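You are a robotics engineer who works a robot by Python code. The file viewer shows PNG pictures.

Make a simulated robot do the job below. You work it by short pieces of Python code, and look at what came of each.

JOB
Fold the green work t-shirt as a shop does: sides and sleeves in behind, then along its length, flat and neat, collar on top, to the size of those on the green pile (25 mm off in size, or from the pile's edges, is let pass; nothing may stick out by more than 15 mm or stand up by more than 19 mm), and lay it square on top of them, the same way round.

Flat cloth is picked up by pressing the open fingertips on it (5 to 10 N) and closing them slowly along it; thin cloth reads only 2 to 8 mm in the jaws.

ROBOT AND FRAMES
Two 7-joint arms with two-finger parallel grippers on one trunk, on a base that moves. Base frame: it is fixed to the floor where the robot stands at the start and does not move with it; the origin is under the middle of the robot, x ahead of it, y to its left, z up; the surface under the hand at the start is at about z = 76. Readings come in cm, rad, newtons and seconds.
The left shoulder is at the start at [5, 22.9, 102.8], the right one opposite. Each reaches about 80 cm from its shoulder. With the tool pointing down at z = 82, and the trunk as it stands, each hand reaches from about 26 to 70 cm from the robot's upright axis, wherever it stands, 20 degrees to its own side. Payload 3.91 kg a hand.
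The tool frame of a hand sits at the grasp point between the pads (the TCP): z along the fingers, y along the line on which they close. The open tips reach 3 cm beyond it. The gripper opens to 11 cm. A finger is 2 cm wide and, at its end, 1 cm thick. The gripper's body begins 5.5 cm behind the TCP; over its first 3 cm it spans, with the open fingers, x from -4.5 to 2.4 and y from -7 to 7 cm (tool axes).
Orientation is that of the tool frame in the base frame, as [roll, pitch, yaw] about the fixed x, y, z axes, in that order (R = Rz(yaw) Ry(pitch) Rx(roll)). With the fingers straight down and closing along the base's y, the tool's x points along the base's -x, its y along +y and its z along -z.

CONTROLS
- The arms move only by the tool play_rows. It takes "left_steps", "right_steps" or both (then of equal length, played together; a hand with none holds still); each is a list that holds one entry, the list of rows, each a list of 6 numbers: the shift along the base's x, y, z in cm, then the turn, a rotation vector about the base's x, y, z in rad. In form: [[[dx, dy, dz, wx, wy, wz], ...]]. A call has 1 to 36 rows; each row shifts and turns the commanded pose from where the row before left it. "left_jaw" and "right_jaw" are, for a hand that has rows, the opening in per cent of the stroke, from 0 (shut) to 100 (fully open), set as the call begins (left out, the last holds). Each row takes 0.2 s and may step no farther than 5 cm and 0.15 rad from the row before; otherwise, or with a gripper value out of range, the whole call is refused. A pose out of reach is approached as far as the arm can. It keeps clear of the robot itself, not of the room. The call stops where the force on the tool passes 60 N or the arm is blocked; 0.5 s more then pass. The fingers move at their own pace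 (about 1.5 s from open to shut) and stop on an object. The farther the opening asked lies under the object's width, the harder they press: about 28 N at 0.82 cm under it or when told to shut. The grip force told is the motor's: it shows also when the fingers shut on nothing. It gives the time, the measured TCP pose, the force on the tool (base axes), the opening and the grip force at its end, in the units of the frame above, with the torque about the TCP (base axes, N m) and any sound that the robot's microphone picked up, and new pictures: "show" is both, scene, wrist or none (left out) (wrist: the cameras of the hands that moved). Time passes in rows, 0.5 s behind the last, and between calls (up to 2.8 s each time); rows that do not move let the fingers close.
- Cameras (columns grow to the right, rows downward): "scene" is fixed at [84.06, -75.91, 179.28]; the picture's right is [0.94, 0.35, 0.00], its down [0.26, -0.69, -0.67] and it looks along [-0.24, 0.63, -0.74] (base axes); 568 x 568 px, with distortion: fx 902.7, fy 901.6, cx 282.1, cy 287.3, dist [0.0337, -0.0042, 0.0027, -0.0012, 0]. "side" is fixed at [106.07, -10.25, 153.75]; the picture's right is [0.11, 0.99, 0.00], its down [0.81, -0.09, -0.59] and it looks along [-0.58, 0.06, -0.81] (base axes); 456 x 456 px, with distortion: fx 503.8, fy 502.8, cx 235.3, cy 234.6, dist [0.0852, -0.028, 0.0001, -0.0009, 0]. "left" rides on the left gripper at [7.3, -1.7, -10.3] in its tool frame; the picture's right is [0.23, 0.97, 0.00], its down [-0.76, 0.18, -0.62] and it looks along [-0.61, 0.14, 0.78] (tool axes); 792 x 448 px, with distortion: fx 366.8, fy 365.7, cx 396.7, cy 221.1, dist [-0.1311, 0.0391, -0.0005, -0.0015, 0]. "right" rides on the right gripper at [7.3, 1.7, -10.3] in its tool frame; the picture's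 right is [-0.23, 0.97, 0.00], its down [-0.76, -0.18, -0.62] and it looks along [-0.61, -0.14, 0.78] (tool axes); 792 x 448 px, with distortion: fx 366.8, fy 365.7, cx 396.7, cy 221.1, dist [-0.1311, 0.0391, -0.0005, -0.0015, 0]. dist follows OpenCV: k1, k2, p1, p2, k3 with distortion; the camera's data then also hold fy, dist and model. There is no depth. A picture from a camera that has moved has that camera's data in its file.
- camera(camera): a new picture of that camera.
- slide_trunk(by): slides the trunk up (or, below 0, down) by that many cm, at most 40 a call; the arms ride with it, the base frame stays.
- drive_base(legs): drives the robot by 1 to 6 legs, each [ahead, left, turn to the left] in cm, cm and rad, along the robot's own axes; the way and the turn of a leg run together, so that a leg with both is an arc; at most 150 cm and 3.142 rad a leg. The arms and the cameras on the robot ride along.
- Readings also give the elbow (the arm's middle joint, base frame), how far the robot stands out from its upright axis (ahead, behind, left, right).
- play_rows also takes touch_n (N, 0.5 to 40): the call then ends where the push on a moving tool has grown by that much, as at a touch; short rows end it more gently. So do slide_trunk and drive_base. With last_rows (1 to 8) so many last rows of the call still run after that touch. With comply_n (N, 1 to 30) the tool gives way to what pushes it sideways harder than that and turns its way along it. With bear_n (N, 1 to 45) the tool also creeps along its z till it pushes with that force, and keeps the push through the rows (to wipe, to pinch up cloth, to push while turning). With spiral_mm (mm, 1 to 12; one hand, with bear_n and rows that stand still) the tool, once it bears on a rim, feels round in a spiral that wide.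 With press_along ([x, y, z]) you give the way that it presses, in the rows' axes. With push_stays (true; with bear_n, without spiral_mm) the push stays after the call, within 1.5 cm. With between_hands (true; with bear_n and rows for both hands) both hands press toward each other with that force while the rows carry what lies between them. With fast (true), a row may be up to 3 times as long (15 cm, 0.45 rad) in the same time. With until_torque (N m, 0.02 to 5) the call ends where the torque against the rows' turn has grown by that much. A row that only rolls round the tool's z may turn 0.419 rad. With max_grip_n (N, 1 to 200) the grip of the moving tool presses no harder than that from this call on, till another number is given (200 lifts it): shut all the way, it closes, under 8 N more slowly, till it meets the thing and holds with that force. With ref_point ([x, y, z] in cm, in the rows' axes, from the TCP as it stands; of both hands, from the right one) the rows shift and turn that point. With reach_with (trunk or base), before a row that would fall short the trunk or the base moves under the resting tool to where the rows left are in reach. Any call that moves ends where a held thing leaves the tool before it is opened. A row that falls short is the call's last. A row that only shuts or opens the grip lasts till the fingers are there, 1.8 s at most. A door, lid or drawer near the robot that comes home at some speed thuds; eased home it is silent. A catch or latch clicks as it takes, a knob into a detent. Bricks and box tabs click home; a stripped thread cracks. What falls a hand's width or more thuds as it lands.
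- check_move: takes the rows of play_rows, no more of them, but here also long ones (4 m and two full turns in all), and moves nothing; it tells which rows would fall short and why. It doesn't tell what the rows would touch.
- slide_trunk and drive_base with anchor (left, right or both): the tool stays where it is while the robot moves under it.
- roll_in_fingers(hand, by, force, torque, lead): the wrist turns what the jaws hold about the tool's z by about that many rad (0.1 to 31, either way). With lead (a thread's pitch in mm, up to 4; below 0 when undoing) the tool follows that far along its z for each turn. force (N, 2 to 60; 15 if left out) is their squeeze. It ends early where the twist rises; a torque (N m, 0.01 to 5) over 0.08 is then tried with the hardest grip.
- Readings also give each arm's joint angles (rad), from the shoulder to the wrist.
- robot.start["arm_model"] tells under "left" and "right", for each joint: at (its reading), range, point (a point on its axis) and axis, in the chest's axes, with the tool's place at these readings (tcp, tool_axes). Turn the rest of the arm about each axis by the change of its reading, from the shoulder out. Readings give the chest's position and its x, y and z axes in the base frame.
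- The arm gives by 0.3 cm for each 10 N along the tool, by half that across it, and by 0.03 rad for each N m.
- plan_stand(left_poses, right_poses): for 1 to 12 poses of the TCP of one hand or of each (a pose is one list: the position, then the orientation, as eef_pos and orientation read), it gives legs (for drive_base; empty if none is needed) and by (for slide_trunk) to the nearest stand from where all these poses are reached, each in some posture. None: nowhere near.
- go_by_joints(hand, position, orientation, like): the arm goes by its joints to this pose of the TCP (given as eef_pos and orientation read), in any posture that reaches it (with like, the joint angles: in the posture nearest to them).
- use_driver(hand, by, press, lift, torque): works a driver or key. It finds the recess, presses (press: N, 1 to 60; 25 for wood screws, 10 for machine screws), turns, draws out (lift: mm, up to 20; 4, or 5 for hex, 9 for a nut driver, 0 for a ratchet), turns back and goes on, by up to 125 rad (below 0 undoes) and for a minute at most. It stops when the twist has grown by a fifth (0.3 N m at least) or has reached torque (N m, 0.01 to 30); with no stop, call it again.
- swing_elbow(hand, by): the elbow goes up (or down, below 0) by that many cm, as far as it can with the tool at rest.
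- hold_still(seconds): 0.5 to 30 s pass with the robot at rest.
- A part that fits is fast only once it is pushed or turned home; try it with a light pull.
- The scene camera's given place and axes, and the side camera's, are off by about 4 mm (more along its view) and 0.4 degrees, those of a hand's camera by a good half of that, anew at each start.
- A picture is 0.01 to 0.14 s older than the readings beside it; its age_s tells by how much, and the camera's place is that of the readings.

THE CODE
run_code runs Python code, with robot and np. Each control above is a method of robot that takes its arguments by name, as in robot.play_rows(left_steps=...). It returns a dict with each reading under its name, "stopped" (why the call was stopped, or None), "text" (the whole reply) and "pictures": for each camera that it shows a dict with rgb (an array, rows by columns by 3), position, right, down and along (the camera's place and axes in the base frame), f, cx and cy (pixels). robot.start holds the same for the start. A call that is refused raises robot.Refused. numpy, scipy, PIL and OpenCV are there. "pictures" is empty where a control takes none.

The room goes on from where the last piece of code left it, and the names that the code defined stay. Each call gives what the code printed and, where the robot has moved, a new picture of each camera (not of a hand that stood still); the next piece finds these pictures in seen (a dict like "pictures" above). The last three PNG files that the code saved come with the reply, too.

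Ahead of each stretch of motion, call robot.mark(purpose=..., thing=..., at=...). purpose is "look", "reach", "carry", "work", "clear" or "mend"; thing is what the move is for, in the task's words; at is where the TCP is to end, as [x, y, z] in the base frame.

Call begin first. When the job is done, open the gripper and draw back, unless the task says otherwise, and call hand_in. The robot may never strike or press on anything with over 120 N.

Request:
begin()

```text
The code runs in /workdir/runs/start0.
t: 0.0
left_eef_pos: [39.73, 12.94, 106.19]
left_orientation: [-3.133, 0.004, -3.136]
left_force: [0.0, 0.0, 0.0]
left_wrist_torque: [0.0, 0.0, 0.0]
left_grip_width: 11.0
left_gripper_force: 0.1
left_joint angles: [2.304, 0.606, -1.777, 1.74, -0.946, 1.686, -2.025]
left_elbow: [25.12, 38.9, 120.31]
right_eef_pos: [36.39, -20.42, 105.87]
right_orientation: [3.138, 0.003, 3.134]
right_force: [0.0, 0.0, 0.0]
right_wrist_torque: [0.0, 0.0, 0.0]
right_grip_width: 11.0
right_gripper_force: 0.0
right_joint angles: [2.436, 0.846, -1.885, 1.915, -0.932, 1.719, -2.107]
right_elbow: [19.72, -44.89, 119.1]
trunk travel left (down, up): [-24.8, 25.5]
robot x, y, heading: [0.2, 0.65, -0.002]
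stands out: [44.0, 30.0, 45.0, 51.0]
chest position: [0.0, -0.01, 102.81]
chest axes: [[1.0, 0.0, 0.0], [0.0, 1.0, 0.0], [0.0, 0.0, 1.0]]
at 0 s; pictures: scene, right, left, side
```

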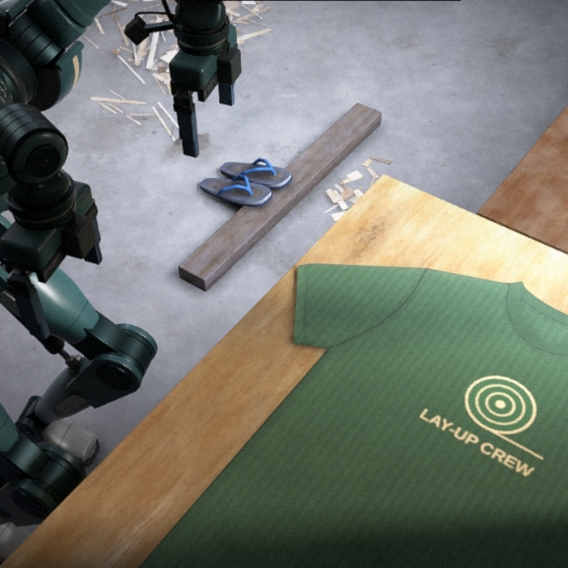

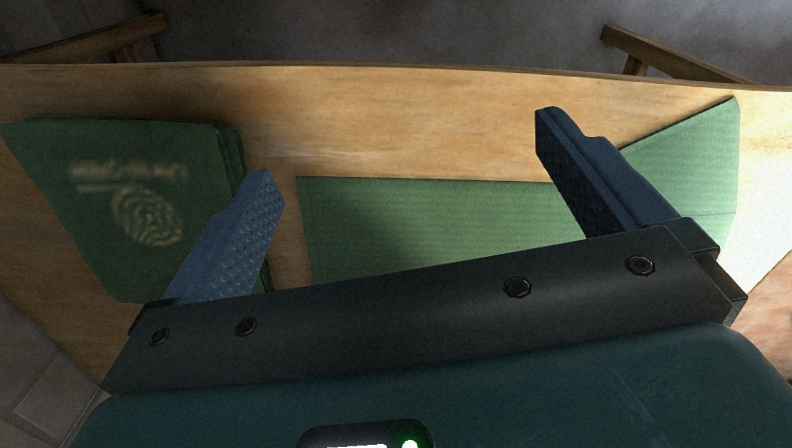

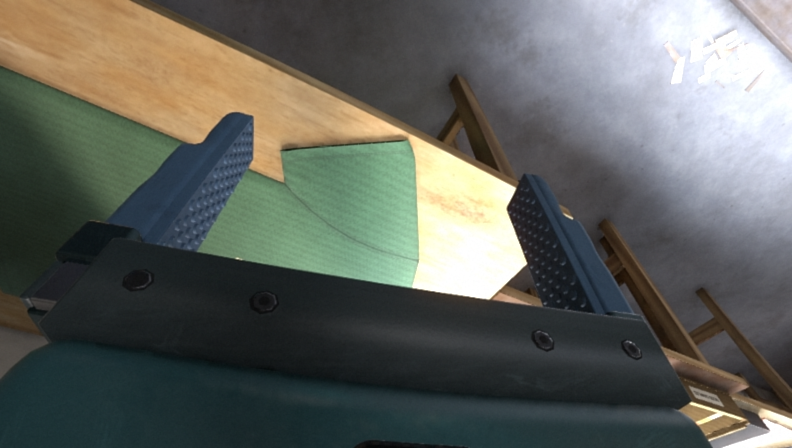

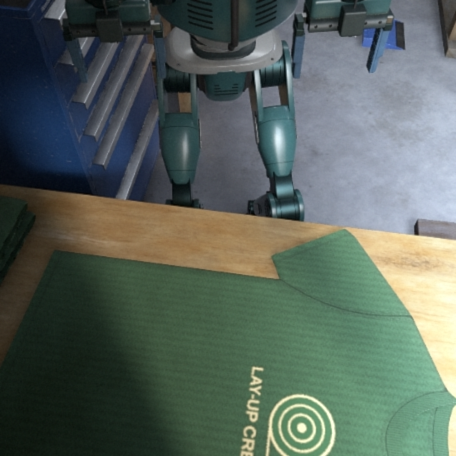

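```python
import cv2, json
from PIL import Image
S=robot.start
print(S.keys())
for k,v in S.items():
    if k not in('pictures','text'): print(k,v)
for k,p in S['pictures'].items():
    print(k,{a:(b if a!='rgb' else b.shape) for a,b in p.items()})
```

```text
dict_keys(['stopped', 'text', 't', 'left_eef_pos', 'left_orientation', 'left_force', 'left_wrist_torque', 'left_grip_width', 'left_gripper_force', 'left_joint angles', 'left_elbow', 'right_eef_pos', 'right_orientation', 'right_force', 'right_wrist_torque', 'right_grip_width', 'right_gripper_force', 'right_joint angles', 'right_elbow', 'trunk travel left (down, up)', 'robot x, y, heading', 'stands out', 'chest position', 'chest axes', 'pictures', 'arm_model'])
stopped None
t 0.0
left_eef_pos [39.73, 12.94, 106.19]
left_orientation [-3.133, 0.004, -3.136]
left_force [0.0, 0.0, 0.0]
left_wrist_torque [0.0, 0.0, 0.0]
left_grip_width 11.0
left_gripper_force 0.1
left_joint angles [2.304, 0.606, -1.777, 1.74, -0.946, 1.686, -2.025]
left_elbow [25.12, 38.9, 120.31]
right_eef_pos [36.39, -20.42, 105.87]
right_orientation [3.138, 0.003, 3.134]
right_force [0.0, 0.0, 0.0]
right_wrist_torque [0.0, 0.0, 0.0]
right_grip_width 11.0
right_gripper_force 0.0
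right_joint angles [2.436, 0.846, -1.885, 1.915, -0.932, 1.719, -2.107]
right_elbow [19.72, -44.89, 119.1]
trunk travel left (down, up) [-24.8, 25.5]
robot x, y, heading [0.2, 0.65, -0.002]
stands out [44.0, 30.0, 45.0, 51.0]
chest position [0.0, -0.01, 102.81]
chest axes [[1.0, 0.0, 0.0], [0.0, 1.0, 0.0], [0.0, 0.0, 1.0]]
arm_model {'left': {'at': [2.30366, 0.60493, -1.77744, 1.74009, -0.94632, 1.68564, -2.02528], 'range': [[-1.15192, 2.96706], [-0.40143, 2.56563], [-2.56563, 2.56563], [0.03491, 2.51327], [-2.86234, 2.86234], [-2.00713, 2.00713], [-3.00197, 3.00197]], 'point': [[5.0, 16.46, 0.0], [5.0, 22.9, 0.0], [10.69, 28.19, 5.12], [25.05, 38.92, 17.5], [30.67, 31.23, 19.85], [39.65, 13.09, 22.38], [39.67, 13.04, 16.88]], 'axis': [[0.0, -1.0, 0.0], [-0.669, 0.0, 0.7433], [-0.6114, -0.5687, -0.5502], [0.568, 0.1687, -0.8055], [-0.4401, 0.8893, -0.1241], [0.8963, 0.4434, -0.0008], [-0.0035, 0.009, 1.0]], 'slides': [False, False, False, False, False, False, False], 'tcp': [39.71, 12.92, 3.38], 'tool_axes': [[-1.0, -0.0049, -0.0034], [-0.0049, 0.9999, -0.009], [0.0035, -0.009, -1.0]]}, 'right': {'at': [2.43648, 0.84701, -1.88426, 1.91532, -0.9327, 1.71932, -2.10749], 'range': [[-1.15192, 2.96706], [-0.40143, 2.56563], [-2.56563, 2.56563], [0.03491, 2.51327], [-2.86234, 2.86234], [-2.00713, 2.00713], [-3.00197, 3.00197]], 'point': [[5.0, -16.46, 0.0], [5.0, -22.9, 0.0], [8.99, -29.87, 4.69], [19.7, -44.87, 16.32], [25.88, -37.73, 18.96], [36.3, -20.47, 22.07], [36.33, -20.46, 16.57]], 'axis': [[0.0, -1.0, 0.0], [0.7615, 0.0, -0.6482], [0.4292, -0.7493, 0.5043], [-0.5746, 0.2042, 0.7925], [0.5109, 0.846, 0.1524], [-0.8559, 0.5172, -0.0022], [0.0042, 0.0027, -1.0]], 'slides': [False, False, False, False, False, False, False], 'tcp': [36.38, -20.42, 3.07], 'tool_axes': [[-1.0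, 0.0069, -0.0041], [0.0069, 1.0, 0.0027], [0.0042, 0.0027, -1.0]]}}
scene {'position': array([ 84.06, -75.91, 179.28]), 'right': array([0.9351, 0.3545, 0.    ]), 'down': array([ 0.2616, -0.6901, -0.6748]), 'along': array([-0.2392,  0.631 , -0.738 ]), 'f': 902.7, 'cx': 282.1, 'cy': 287.3, 'fy': 901.6, 'dist': array([ 0.0337, -0.0042,  0.0027, -0.0012,  0.    ]), 'model': 'radial', 'age_s': 0.026, 'rgb': (568, 568, 3)}
right {'position': array([ 29.05, -18.66, 116.08]), 'right': array([0.2341, 0.9721, 0.0025]), 'down': array([ 0.7578, -0.1841,  0.6261]), 'along': array([ 0.6091, -0.1447, -0.7798]), 'f': 366.8, 'cx': 396.7, 'cy': 221.1, 'fy': 365.7, 'dist': array([-0.1311,  0.0391, -0.0005, -0.0015,  0.    ]), 'model': 'radial', 'age_s': 0.035, 'rgb': (448, 792, 3)}
left {'position': array([ 32.35,  11.18, 116.43]), 'right': array([-0.2318,  0.9727, -0.0106]), 'down': array([0.7587, 0.1876, 0.6238]), 'along': array([ 0.6088,  0.1365, -0.7815]), 'f': 366.8, 'cx': 396.7, 'cy': 221.1, 'fy': 365.7, 'dist': array([-0.1311,  0.0391, -0.0005, -0.0015,  0.    ]), 'model': 'radial', 'age_s': 0.022, 'rgb': (448, 792, 3)}
side {'position': array([106.07, -10.25, 153.75]), 'right': array([0.1098, 0.994 , 0.    ]), 'down': array([ 0.8055, -0.089 , -0.5859]), 'along': array([-0.5823,  0.0643, -0.8104]), 'f': 503.8, 'cx': 235.3, 'cy': 234.6, 'fy': 502.8, 'dist': array([ 0.0852, -0.028 ,  0.0001, -0.0009,  0.    ]), 'model': 'radial', 'age_s': 0.03, 'rgb': (456, 456, 3)}
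at 0 s; pictures: none, as the robot has not moved
```

```python
def proj(p,P):
    P=np.asarray(P,float); sh=P.shape[:-1]; P=P.reshape(-1,3)
    d=P-p['position']
    X=d@p['right'];Y=d@p['down'];Z=d@p['along']
    Zs=np.where(Z>1e-3,Z,1e-3)
    x=X/Zs;y=Y/Zs
    k1,k2,p1,p2,k3=p['dist']
    r2=x*x+y*y
    g=1+k1*r2+k2*r2**2+k3*r2**3
    xd=x*g+2*p1*x*y+p2*(r2+2*x*x); yd=y*g+p1*(r2+2*y*y)+2*p2*x*y
    u=p['f']*xd+p['cx'];v=p['fy']*yd+p['cy']
    bad=(Z<1e-3)|(r2>(3.0 if p['f']<400 else 0.9))
    u[bad]=-1e4;v[bad]=-1e4
    return np.stack([u,v],-1).reshape(sh+(2,))
def ray(p,uv):
    K=np.array([[p['f'],0,p['cx']],[0,p['fy'],p['cy']],[0,0,1]])
    n=cv2.undistortPointsIter(np.array(uv,float).reshape(-1,1,2),K,np.array(p['dist'],float),None,None,(cv2.TERM_CRITERIA_COUNT,50,0)).reshape(-1,2)
    d=n[:,:1]*p['right']+n[:,1:]*p['down']+p['along']
    return d/np.linalg.norm(d,axis=1,keepdims=True)
def bp(p,uv,z=76.):
    d=ray(p,uv); t=(z-p['position'][2])/d[:,2]
    return p['position']+d*t[:,None]
def tri(obs):
    A=np.zeros((3,3));b=np.zeros(3)
    for p,uv in obs:
        d=ray(p,uv)[0];M=np.eye(3)-np.outer(d,d);A+=M;b+=M@p['position']
    X=np.linalg.solve(A,b)
    return X,[np.round(proj(p,X)-uv,1) for p,uv in obs]
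def ortho(p,z=76.,xr=(25,125),yr=(-85,55),s=7,grid=10,gain=1.0):
    # image: up = +x, left = +y
    xs=xr[1]-(np.arange(int((xr[1]-xr[0])*s))+.5)/s; ys=yr[1]-(np.arange(int((yr[1]-yr[0])*s))+.5)/s
    Y,X=np.meshgrid(ys,xs)
    uv=proj(p,np.stack([X,Y,np.full_like(X,z)],-1)).astype(np.float32)
    im=cv2.remap(np.ascontiguousarray(p['rgb']),uv[...,0],uv[...,1],cv2.INTER_CUBIC)
    if gain!=1: im=(255*(im/255.)**(1/gain)).astype(np.uint8)
    if grid:
        ov=im.copy()
        for x in range(int(np.ceil(xr[0]/grid)*grid),int(xr[1])+1,grid):
            r=int((xr[1]-x)*s); cv2.line(ov,(0,r),(im.shape[1],r),(255,255,255),1); cv2.putText(im,str(x),(2,r-2),0,.4,(255,255,0),1);cv2.putText(ov,str(x),(2,r-2),0,.4,(255,255,0),1)
        for y in range(int(np.ceil(yr[0]/grid)*grid),int(yr[1])+1,grid):
            c=int((yr[1]-y)*s); cv2.line(ov,(c,0),(c,im.shape[0]),(255,255,255),1); cv2.putText(im,str(y),(c+2,12),0,.4,(255,255,0),1);cv2.putText(ov,str(y),(c+2,12),0,.4,(255,255,0),1)
        im=cv2.addWeighted(im,.7,ov,.3,0)
    return im
def save(im,n): Image.fromarray(im).save(n)
P0=S['pictures']
save(np.vstack([ortho(P0['scene']),ortho(P0['side'])]),'o1.png')
save(np.vstack([ortho(P0['right'],gain=1.4),ortho(P0['left'])]),'o2.png')
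save(cv2.resize(P0['right']['rgb'],None,fx=2,fy=2,interpolation=cv2.INTER_CUBIC),'r.png')
```

```text
at 0 s; pictures: o1.png, o2.png, r.png
```

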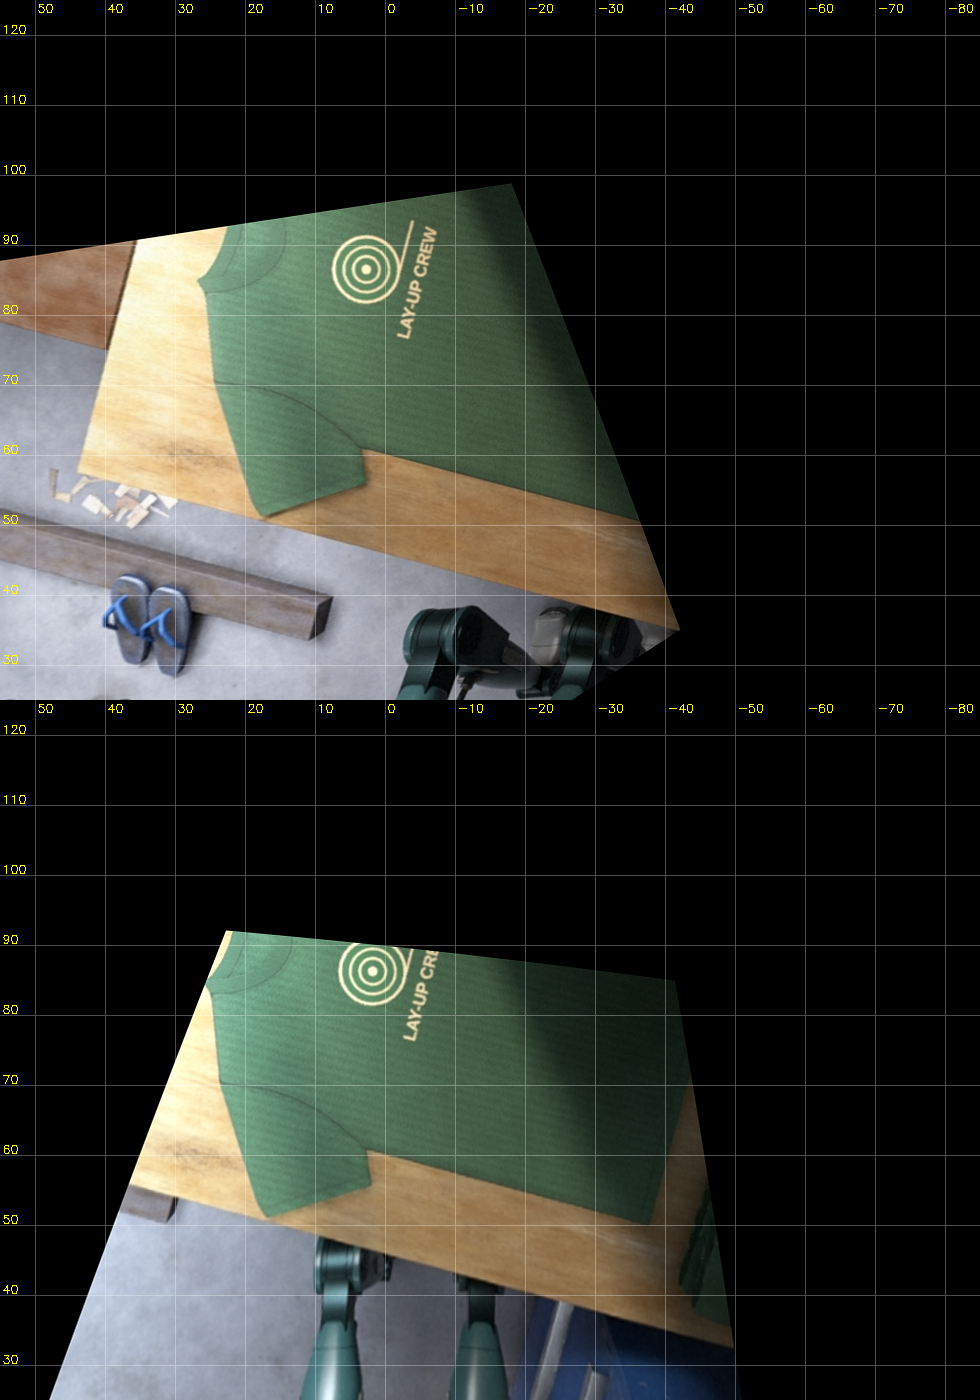

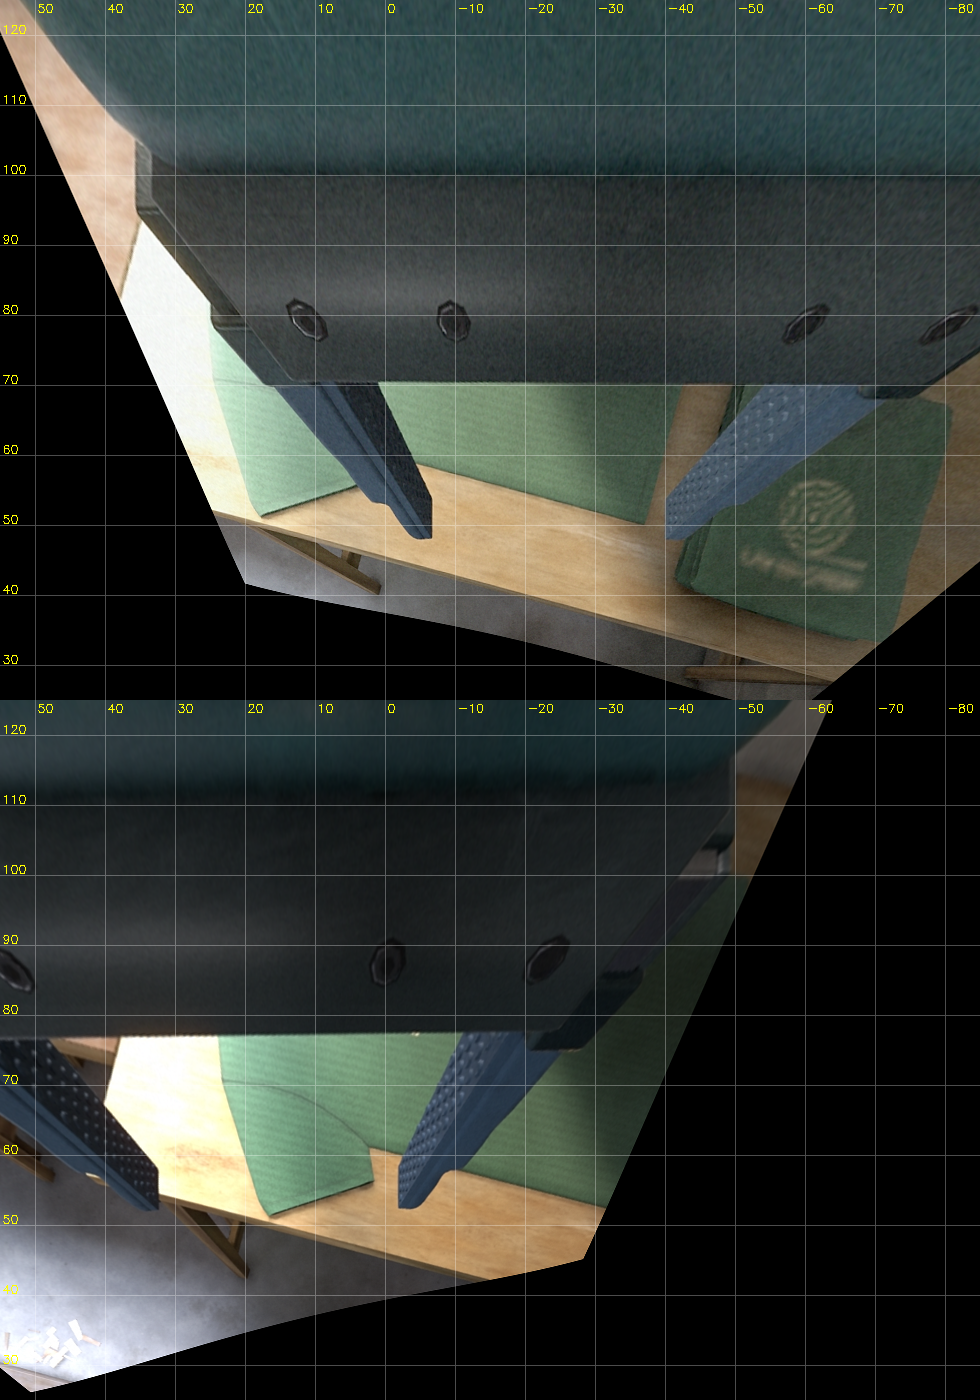

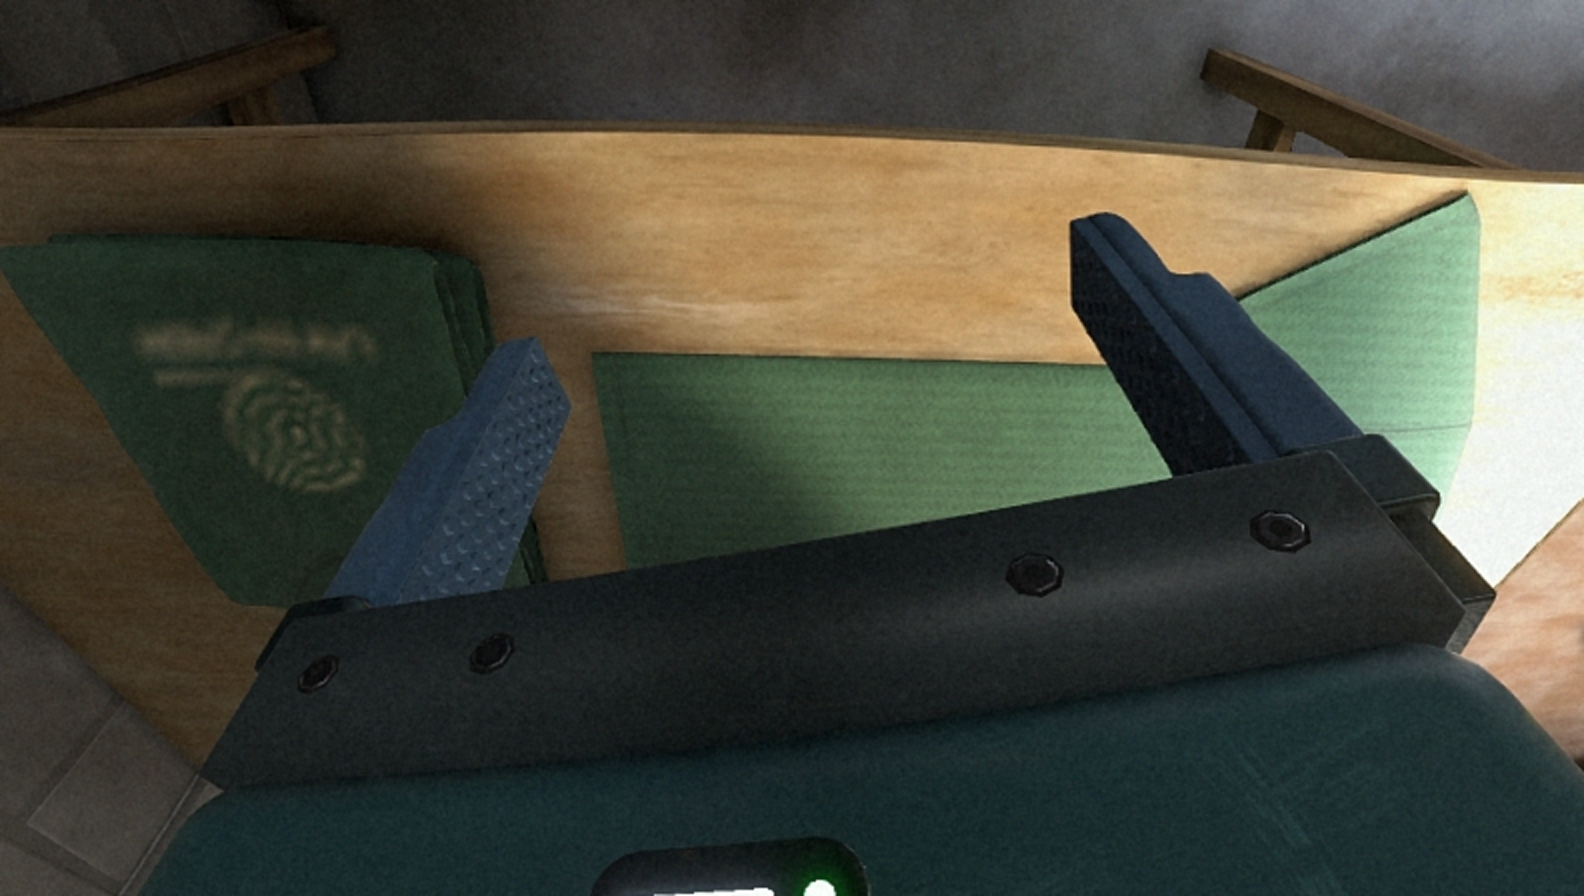

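```python
def zoom(p,box,k=4,gain=1.0,tick=20):
    x0,y0,x1,y1=box
    im=cv2.resize(np.ascontiguousarray(p['rgb'][y0:y1,x0:x1]),None,fx=k,fy=k,interpolation=cv2.INTER_CUBIC)
    if gain!=1: im=(255*(im/255.)**(1/gain)).astype(np.uint8)
    if tick:
        for x in range((x0//tick+1)*tick,x1,tick):
            c=int((x-x0+.5)*k); cv2.line(im,(c,0),(c,8),(255,255,0),1); cv2.putText(im,str(x),(c-12,20),0,.4,(255,255,0),1)
        for y in range((y0//tick+1)*tick,y1,tick):
            c=int((y-y0+.5)*k); cv2.line(im,(0,c),(8,c),(255,255,0),1); cv2.putText(im,str(y),(10,c+4),0,.4,(255,255,0),1)
    return im
save(zoom(P0['side'],(0,0,456,456),2.5,1.5),'a.png')
save(zoom(P0['right'],(0,90,320,330),4,2.0),'b.png')
save(zoom(P0['scene'],(400,240,568,420),5,1.0),'c.png')
```

```text
at 0 s; pictures: a.png, b.png, c.png
```

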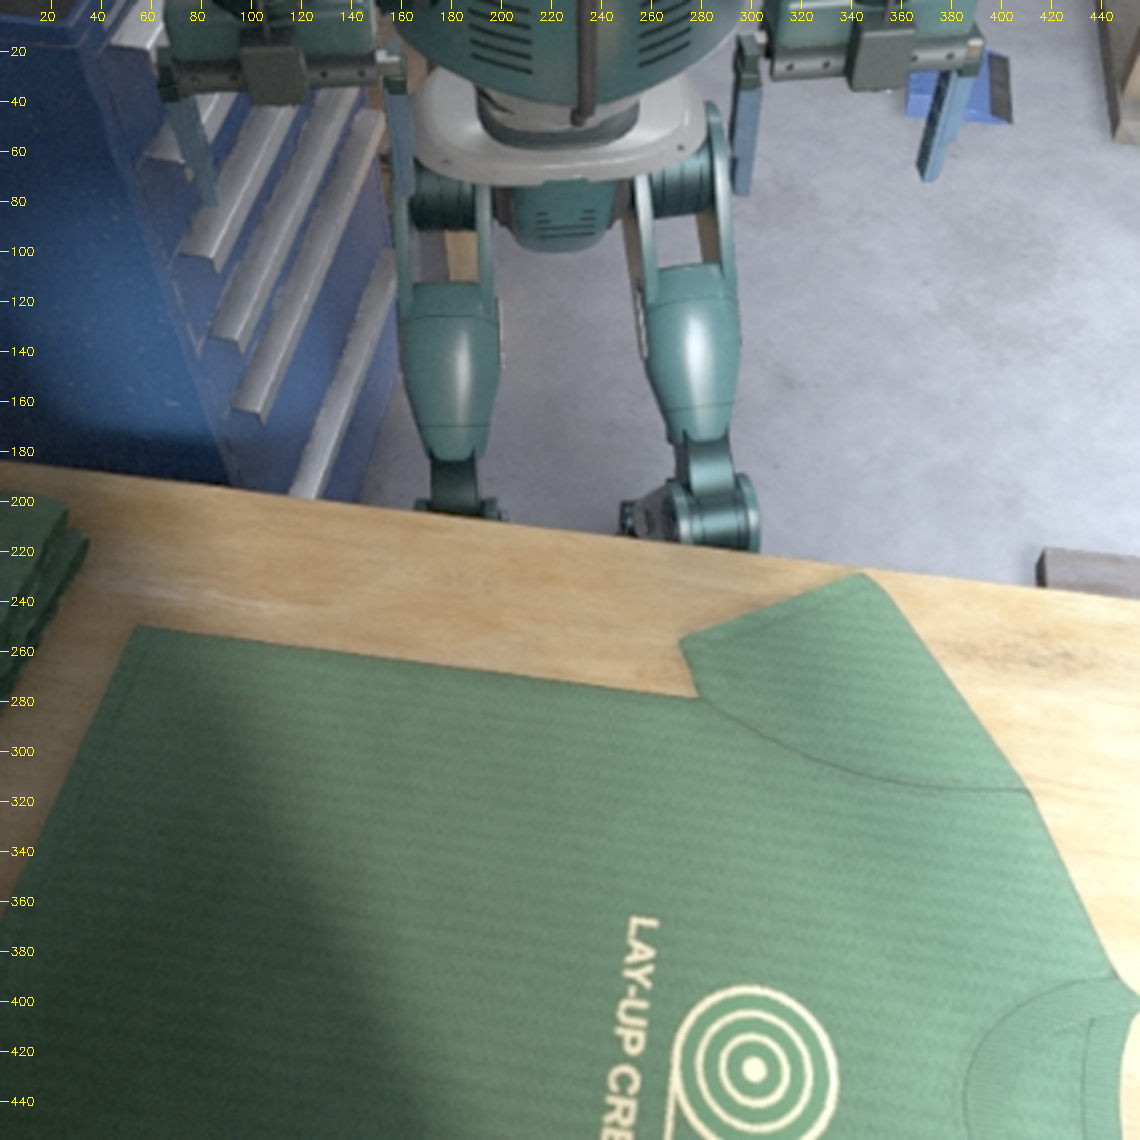

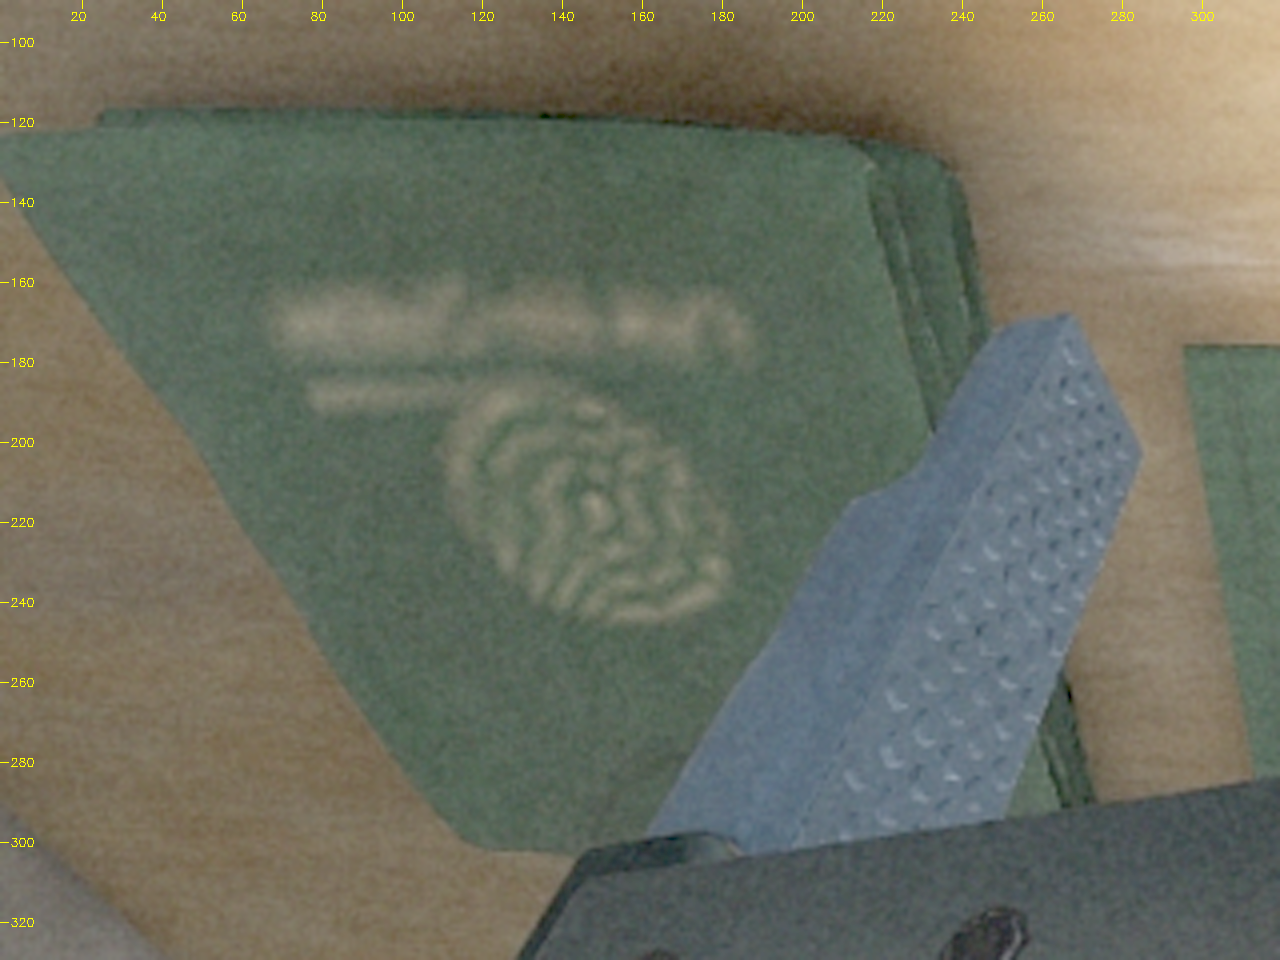

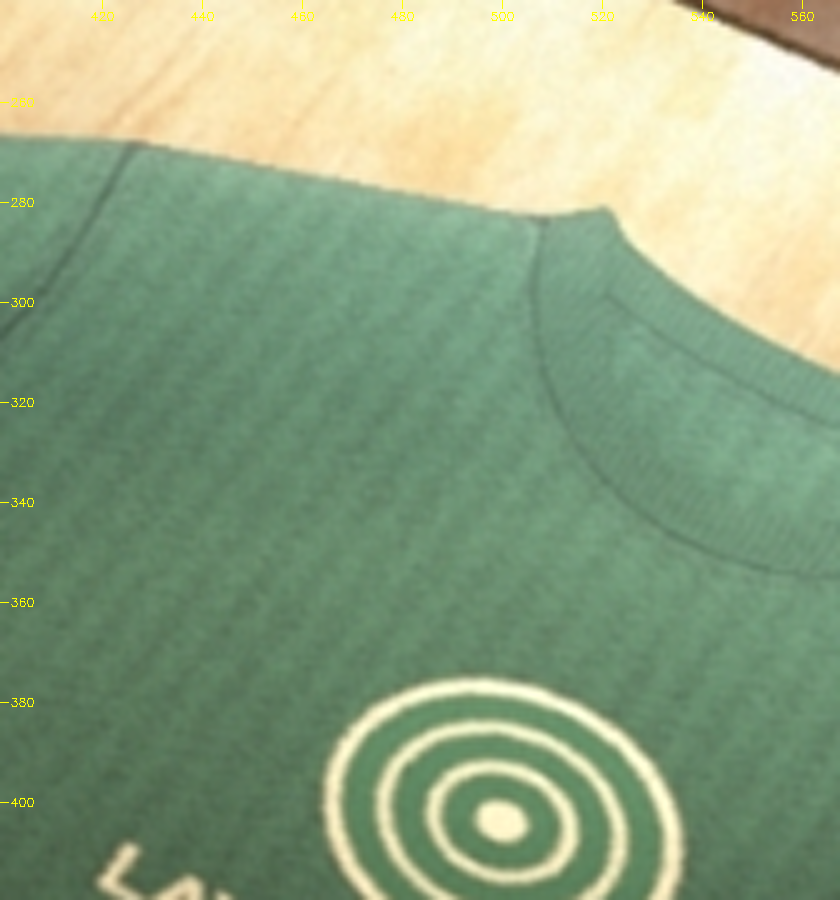

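```python
e=bp(P0['side'],[(0,184),(228,210),(455,239)]); print(e, np.degrees(np.arctan2(e[2,0]-e[0,0],e[2,1]-e[0,1])))
e=bp(P0['scene'],[(3,565),(383,175)]); print(e, np.degrees(np.arctan2(e[1,0]-e[0,0],e[1,1]-e[0,1])))
TH=np.radians(-14.6)
def Rz(a): return np.array([[np.cos(a),-np.sin(a),0],[np.sin(a),np.cos(a),0],[0,0,1.]])
RT=Rz(TH)
def T2B(P): return np.asarray(P,float)@RT.T
def B2T(P): return np.asarray(P,float)@RT
def tcam(p):
    q=dict(p)
    for k in('position','right','down','along'): q[k]=B2T(p[k])
    return q
np.set_printoptions(precision=2,suppress=True,linewidth=160)
T0={k:tcam(p) for k,p in P0.items()}
for nm,obs in dict(hem=[('side',(54.5,250)),('right',(296,176))],slv=[('side',(345.5,228.5)),('scene',(297,265)),('right',(734,96)),('left',(409,140))],slv2=[('side',(271.5,255)),('scene',(293,343)),('left',(281,150))],pit=[('side',(279.5,278.5)),('scene',(327,348)),('left',(285,182))],sh=[('side',(411,316)),('scene',(427,268)),('left',(418,260))],logo=[('side',(301,427.5)),('scene',(500,404))],neck=[('side',(455,403)),('scene',(521,281))]).items():
    X,r=tri([(T0[c],uv) for c,uv in obs]); print(nm,X,[bp(T0[c],uv)[0,:2] for c,uv in obs])
print('pile corner top',tri([(T0['side'],(26,202)),(T0['right'],(215,128))]))
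print('pile corner bot',tri([(T0['side'],(35,215)),(T0['right'],(239,133))]))
print('trestle L', bp(T0['right'],[(604,24),(601,40)],0), bp(T0['left'],[(459,74),(449,86)],0))
print('trestle R', bp(T0['right'],[(163,13),(168,28)],0))
print('chest', bp(T0['side'],[(143,200),(160,140)],5), bp(T0['side'],[(30,15),(0,25)],85))
print('beam', bp(T0['scene'],[(205,291),(179,277),(381,122)],0))
save(np.vstack([ortho(T0['right'],z=80,gain=1.8,xr=(35,95),yr=(-75,-15),s=14,grid=5),]),'a.png')
save(np.vstack([ortho(T0['scene'],xr=(35,105),yr=(-45,65),s=9),ortho(T0['side'],xr=(35,105),yr=(-45,65),s=9)]),'b.png')
```

```text
[[ 32.47390282 -49.78848748  76.        ]
 [ 44.07902313  -4.85381201  76.        ]
 [ 55.71493224  36.58078364  76.        ]] 15.060919429734449
[[ 35.26232078 -41.7673917   76.        ]
 [ 57.64357144  43.59833039  76.        ]] 14.691191059676605
hem [ 57.88 -23.45  75.95] [array([ 57.89, -23.76]), array([ 57.74, -23.13])]
slv [45.19 29.39 76.45] [array([45.14, 29.38]), array([44.98, 30.03]), array([45.04, 30.16]), array([45.41, 29.17])]
slv2 [53.74 16.   76.68] [array([53.26, 16.  ]), array([53.55, 16.63]), array([54.03, 15.78])]
pit [58.28 17.97 76.49] [array([58.08, 17.93]), array([58.13, 18.74]), array([58.37, 17.69])]
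sh [62.33 40.42 76.46] [array([62.14, 40.52]), array([62.11, 41.39]), array([62.42, 40.26])]
logo [83.38 23.29 77.42] [array([83.05, 23.39]), array([83.07, 24.36])]
neck [76.18 45.47 77.79] [array([75.88, 46.01]), array([75.4 , 47.41])]
pile corner top (array([ 49.85, -31.  ,  78.76]), [array([1.9, 0.7]), array([-3.1,  0.9])])
pile corner bot (array([ 51.34, -29.21,  76.99]), [array([2.2, 0.7]), array([-3.3,  1. ])])
trestle L [[49.13 52.03  0.  ]
 [53.73 52.57  0.  ]] [[49.7  50.96  0.  ]
 [54.47 50.27  0.  ]]
trestle R [[ 48.32 -78.89   0.  ]
 [ 52.5  -78.72   0.  ]]
chest [[-12.26 -35.94   5.  ]
 [-45.15 -37.01   5.  ]] [[ -0.62 -47.76  85.  ]
 [  4.51 -52.91  85.  ]]
beam [[-10.46  68.37   0.  ]
 [-19.44  68.31   0.  ]
 [-10.29 159.09   0.  ]]
at 0 s; pictures: a.png, b.png
```

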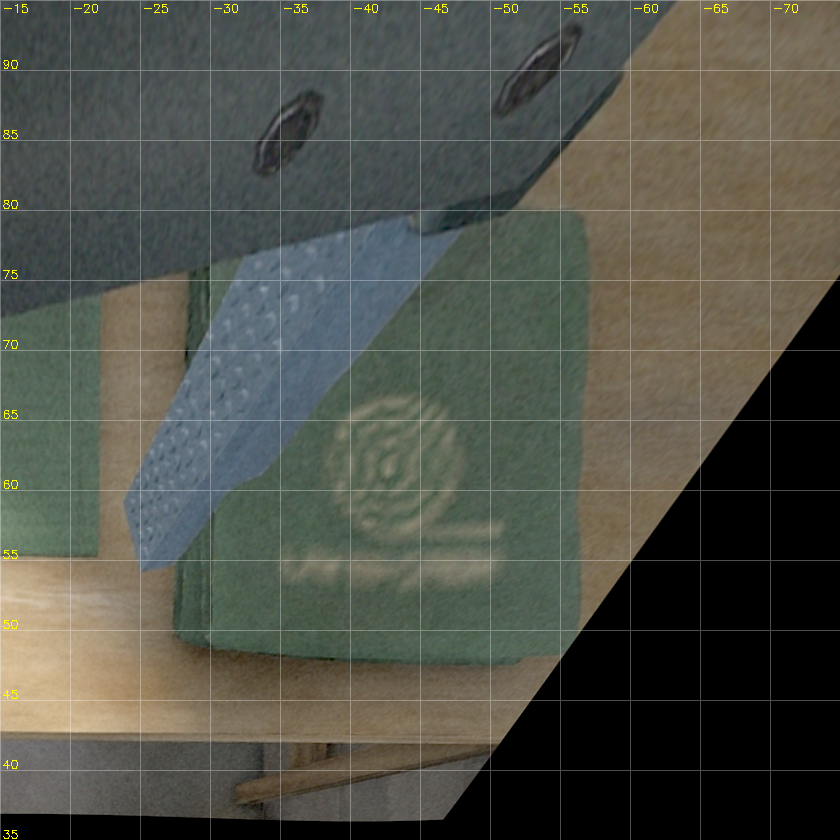

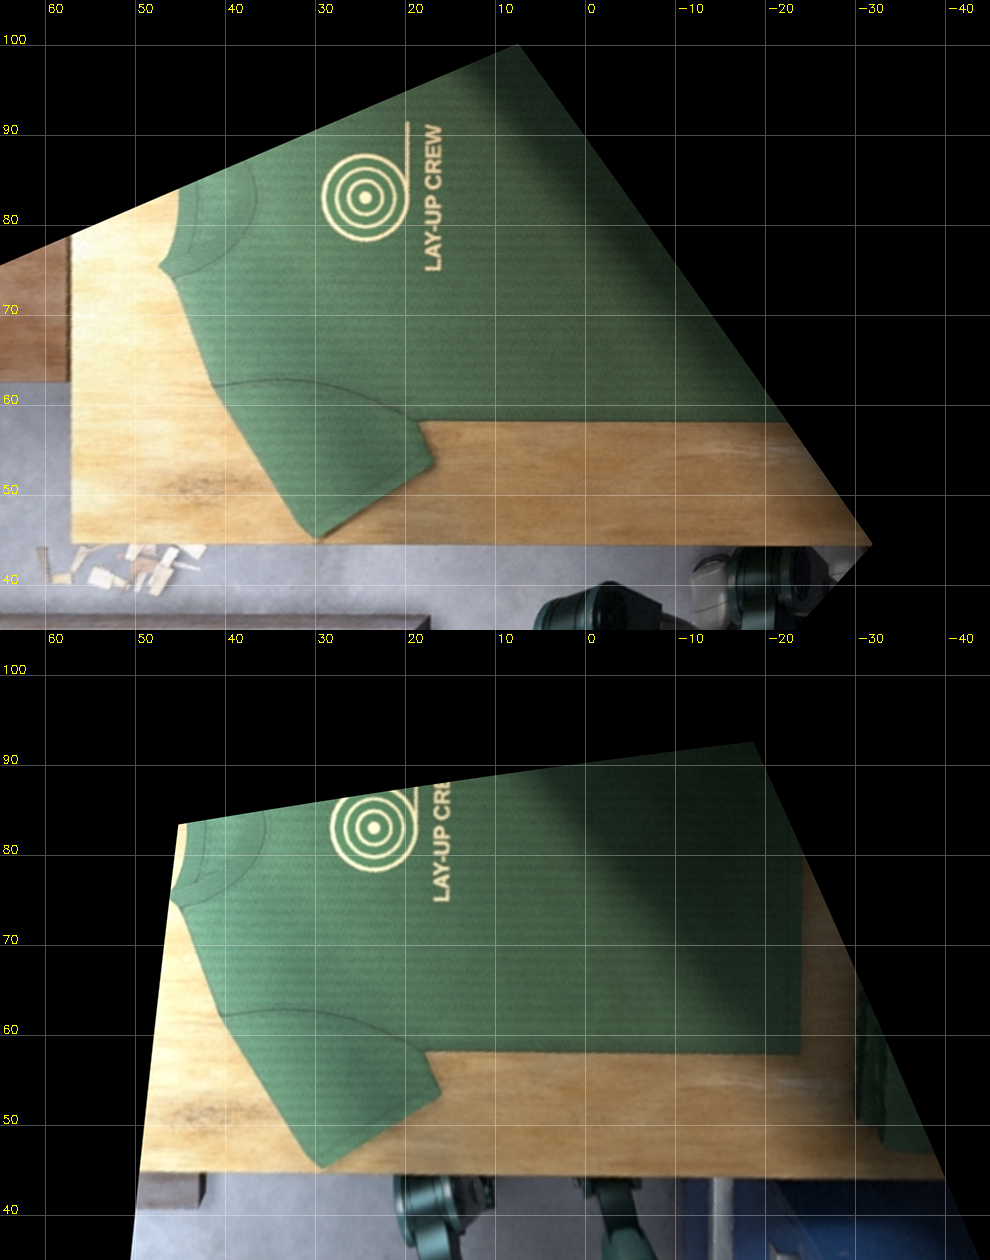

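```python
print('ankleL',tri([(P0['side'],(292,203)),(P0['scene'],(120,368))]))
print('ankleR',tri([(P0['side'],(180,205)),(P0['scene'],(35,485))]))
def atY(p,uv,Y):
    d=ray(p,uv); t=(Y-p['position'][1])/d[:,1]; return p['position']+d*t[:,None]
for Y in(-34,-36.5,-39): print(Y,atY(T0['side'],[(30,17),(55,85),(78,140),(95,190),(143,200),(160,100)],Y).round(1).tolist())
# pelvis plate front, lower body front
for z in (60,70,75,80,85,90): print(z,bp(P0['side'],[(222,72),(225,100),(166,62),(280,62),(232,45)],z)[:,:2].round(1).tolist())
save(zoom(P0['scene'],(0,0,284,568),2,2.0),'a.png')
save(zoom(P0['side'],(0,0,230,230),4,1.8),'b.png')
```

```text
ankleL (array([13.86, 16.19, 36.39]), [array([-2.6,  5.3]), array([-3.5, -8. ])])
ankleR (array([ 16.18, -16.29,  43.67]), [array([-1.4,  3.3]), array([-2.7, -5.3])])
-34 [[22.2, -34.0, 99.4], [22.1, -34.0, 84.2], [20.8, -34.0, 67.2], [21.0, -34.0, 49.1], [-7.9, -34.0, 10.5], [-44.2, -34.0, 26.9]]
-36.5 [[18.1, -36.5, 96.7], [18.0, -36.5, 80.8], [16.6, -36.5, 62.9], [16.9, -36.5, 43.9], [-13.5, -36.5, 3.4], [-51.6, -36.5, 20.6]]
-39 [[14.0, -39.0, 94.0], [13.9, -39.0, 77.3], [12.5, -39.0, 58.7], [12.7, -39.0, 38.8], [-19.1, -39.0, -3.6], [-58.9, -39.0, 14.4]]
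60 [[-21.0, -0.2], [-8.4, -0.5], [-27.4, -16.5], [-23.8, 17.7], [-33.8, 4.2]]
70 [[-7.4, -1.2], [3.8, -1.6], [-13.2, -15.8], [-9.9, 14.7], [-18.9, 2.7]]
75 [[-0.6, -1.8], [9.9, -2.1], [-6.1, -15.5], [-3.0, 13.2], [-11.5, 1.9]]
80 [[6.1, -2.3], [16.0, -2.6], [1.1, -15.1], [3.9, 11.7], [-4.0, 1.1]]
85 [[12.9, -2.9], [22.1, -3.1], [8.2, -14.8], [10.9, 10.2], [3.5, 0.3]]
90 [[19.7, -3.4], [28.3, -3.6], [15.3, -14.5], [17.8, 8.7], [10.9, -0.4]]
at 0 s; pictures: a.png, b.png
```

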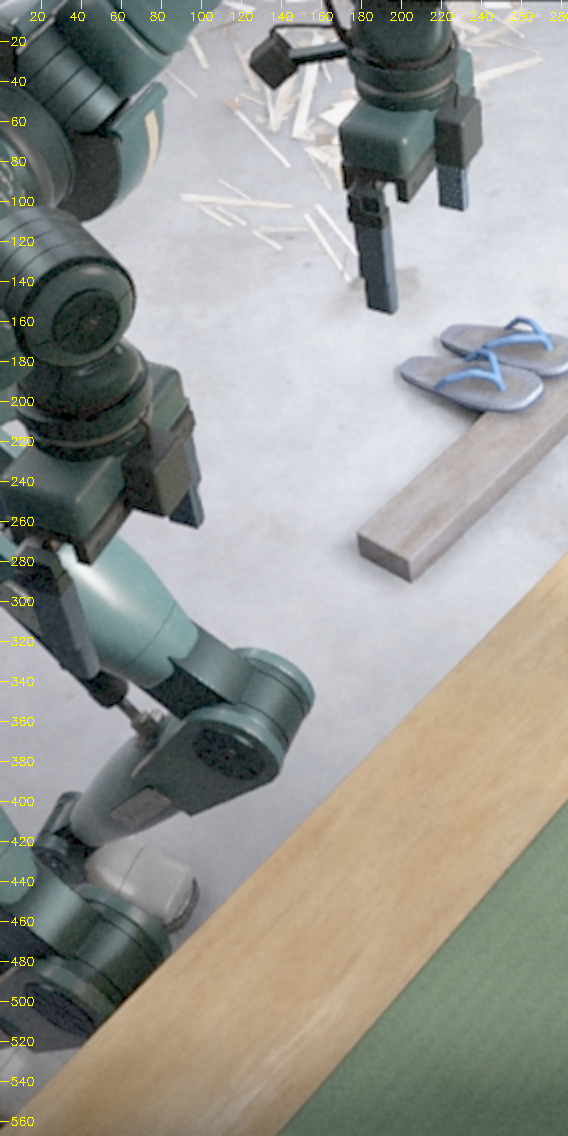

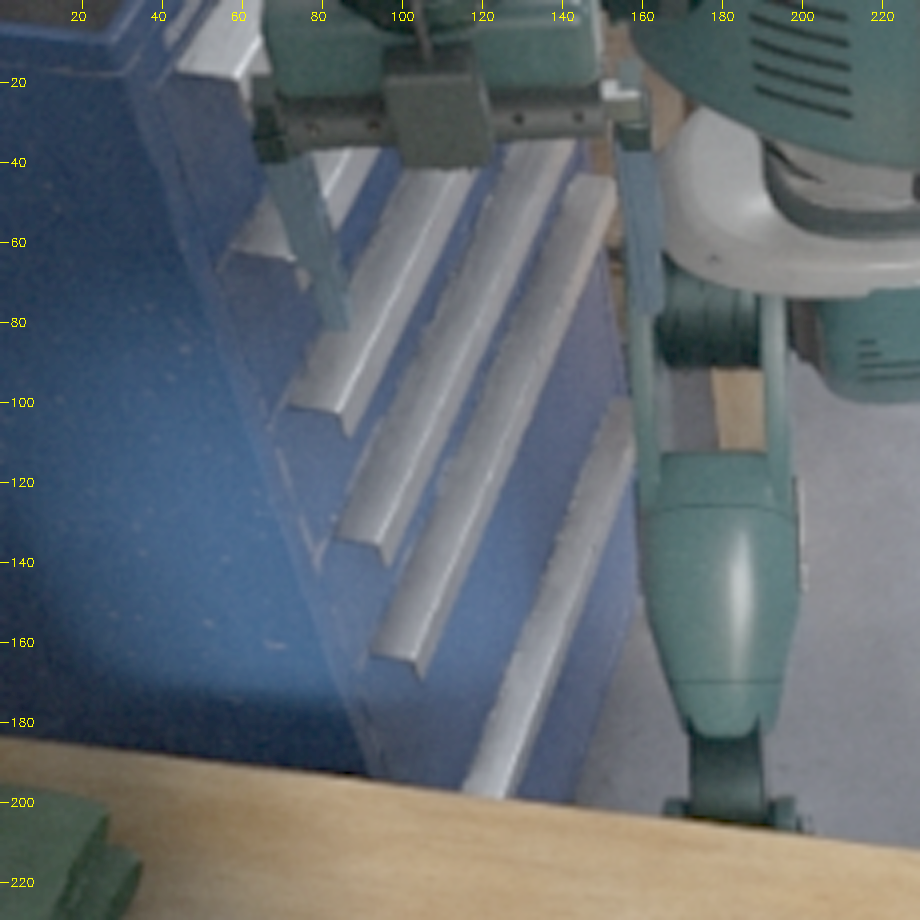

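```python
from scipy.spatial.transform import Rotation as Rot
from scipy.optimize import least_squares
AM=S['arm_model']
def fk(h,q):
    m=AM[h];R=np.eye(3);t=np.zeros(3);pts=[]
    for i in range(7):
        p=np.array(m['point'][i]);a=np.array(m['axis'][i]);a=a/np.linalg.norm(a)
        pts.append(R@p+t)
        Ri=Rot.from_rotvec(a*(q[i]-m['at'][i])).as_matrix()
        t=R@(p-Ri@p)+t;R=R@Ri
    return R@np.array(m['tcp'])+t, R@np.array(m['tool_axes']).T, np.array(pts)
def ik(h,P,R,q0,stand):
    # P,R in table frame; stand=(X,Y,heading,chest z)
    Rs=Rz(stand[2]);c=np.array([stand[0],stand[1],stand[3]])
    p=Rs.T@(np.array(P)-c);Rl=Rs.T@R
    rg=np.array(AM[h]['range'])
    def f(q):
        a,b,_=fk(h,q)
        return np.r_[a-p,30*Rot.from_matrix(b@Rl.T).as_rotvec(),0.05*(q-q0)]
    r=least_squares(f,np.clip(q0,rg[:,0]+.06,rg[:,1]-.06),bounds=(rg[:,0]+.05,rg[:,1]-.05))
    a,b,pts=fk(h,r.x)
    return r.x,np.linalg.norm(r.fun[:6]),Rs@pts[3]+c
def ori(head,tilt=0,tdir=0):
    # tool pointing down, tool x at heading 'head' (deg); then fingers tilted toward heading tdir by tilt
    h=np.radians(head);R=np.array([[np.cos(h),np.sin(h),0],[np.sin(h),-np.cos(h),0],[0,0,-1.]])
    d=np.radians(tdir);ax=np.array([np.sin(d),-np.cos(d),0])
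    return Rot.from_rotvec(ax*np.radians(tilt)).as_matrix()@R
print(ori(0,40)[:,2])
def test(h,seq,q):
    for nm,P,R,st in seq:
        q,e,el=ik(h,P,R,q,st); print(h,nm,'err %.1f'%e,q,'elbow',el.round(0))
    return q
for st in [(18,10,0,113)]:
  for h,Y,hd in(('left',41,-90),('right',-21.5,90)):
    q=np.array(AM[h]['at'])
    q=test(h,[('pre',(66,Y,116),ori(hd),st),('grasp',(69.7,Y,79),ori(hd),st),('mid',(60,Y,105),ori(hd,10),st),('top',(54,Y,131),ori(hd,25),st),('rev',(78,Y,105),ori(hd,25),st),('end',(50,Y,79),ori(hd,40),st),('out',(50,Y,92),ori(hd,20),st)],q)
    X=55 if h=='left' else 76
    q=test(h,[('g2',(X,11,79),ori(0),st),('g2up',(X,11,115),ori(0,10),st)],q)
    for s2 in[(24,-3,np.radians(-35),120),(26,-5,np.radians(-25),120)]:
        Yp=-33 if h=='left' else -54
        test(h,[('pile far',(81,Yp,114),ori(-90,35),s2),('pile mid',(65,Yp,98),ori(-90,35),s2),('pile near',(47,Yp,84),ori(-90,45),s2)],q)
```

```text
[ 0.64  0.   -0.77]
left pre err 0.0 [ 2.38  0.8  -2.1   1.41 -1.06  1.75 -1.06] elbow [ 40.  54. 129.]
left grasp err 0.0 [ 1.68  0.73 -2.26  1.37 -1.34  0.98 -1.03] elbow [ 47.  52. 114.]
left mid err 0.0 [ 2.29  1.16 -2.06  2.   -1.38  1.5  -0.79] elbow [ 34.  61. 121.]
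left top err 0.0 [ 2.73  1.02 -1.79  1.72 -1.14  1.91 -0.84] elbow [ 31.  58. 129.]
left rev err 0.0 [ 2.05  0.83 -2.01  1.44 -1.49  1.17 -0.99] elbow [ 43.  55. 122.]
left end err 0.0 [-0.59  0.35  0.21  2.4  -2.81  1.13 -1.43] elbow [ 8. 44. 88.]
left out err 1.6 [ 0.02  0.82  0.15  2.46 -2.21  1.96 -0.99] elbow [25. 56. 92.]
left g2 err 0.0 [ 0.6   0.15 -0.98  1.78 -2.52  1.96  1.12] elbow [41. 36. 88.]
left g2up err 0.0 [ 1.84  0.25 -1.18  1.78 -1.38  1.96  1.59] elbow [ 52.  39. 122.]
left pile far err 0.0 [ 1.84  0.11 -1.72  1.03 -1.89  1.57 -0.06] elbow [ 67.  -3. 128.]
left pile mid err 0.0 [ 1.62  0.01 -1.83  1.46 -2.03  1.62  0.53] elbow [ 66.  -6. 121.]
left pile near err 0.0 [ 0.94 -0.35 -1.79  1.26 -2.73  1.96  0.68] elbow [ 53. -10. 103.]
left pile far err 0.0 [ 1.84 -0.1  -1.7   0.94 -1.87  1.53 -0.11] elbow [ 65.  -3. 128.]
left pile mid err 0.0 [ 1.63 -0.18 -1.84  1.41 -2.01  1.59  0.5 ] elbow [ 64.  -6. 121.]
left pile near err 3.2 [ 0.88 -0.35 -1.82  1.41 -2.81  1.95  0.62] elbow [ 55.  -7. 102.]
right pre err 0.0 [ 2.43  0.78 -2.19  1.41 -1.02  1.71 -1.09] elbow [ 39. -34. 130.]
right grasp err 0.0 [ 1.71  0.71 -2.34  1.37 -1.28  0.95 -1.05] elbow [ 47. -32. 115.]
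right mid err 0.0 [ 2.36  1.16 -2.15  2.   -1.36  1.47 -0.81] elbow [ 34. -41. 122.]
right top err 0.0 [ 2.8   1.02 -1.88  1.72 -1.12  1.88 -0.87] elbow [ 30. -38. 130.]
right rev err 0.0 [ 2.09  0.82 -2.08  1.43 -1.44  1.14 -1.01] elbow [ 43. -34. 123.]
right end err 0.0 [-0.63  0.5   0.18  2.4  -2.81  1.07 -1.28] elbow [  9. -28.  90.]
right out err 1.4 [-0.    0.82  0.18  2.46 -2.21  1.96 -1.01] elbow [ 25. -36.  92.]
right g2 err 0.0 [ 1.06 -0.29 -0.53  0.51 -2.81  1.56  0.51] elbow [ 50.  -3. 100.]
right g2up err 0.0 [ 1.75 -0.16 -0.93  0.67 -2.09  1.96  0.73] elbow [ 53.  -6. 120.]
right pile far err 1.8 [ 1.68 -0.07 -0.85  0.13 -2.01  1.18  1.11] elbow [ 42. -39. 125.]
right pile mid err 10.3 [ 1.44  0.07 -0.69  0.08 -2.03  1.2   0.81] elbow [ 40. -43. 117.]
right pile near err 17.5 [ 0.95  0.42 -0.55  0.08 -1.39  1.15 -0.05] elbow [ 28. -48. 105.]
right pile far err 0.0 [ 1.38  0.33 -0.63  0.91 -2.25  1.48  1.43] elbow [ 44. -48. 116.]
right pile mid err 0.0 [ 0.66  0.78 -0.47  1.72 -2.18  1.35  1.61] elbow [ 26. -53. 103.]
right pile near err 0.0 [-0.41  0.71  0.2   1.98 -2.12  0.86  1.15] elbow [  5. -43.  98.]
at 0 s; pictures: none, as the robot has not moved
```

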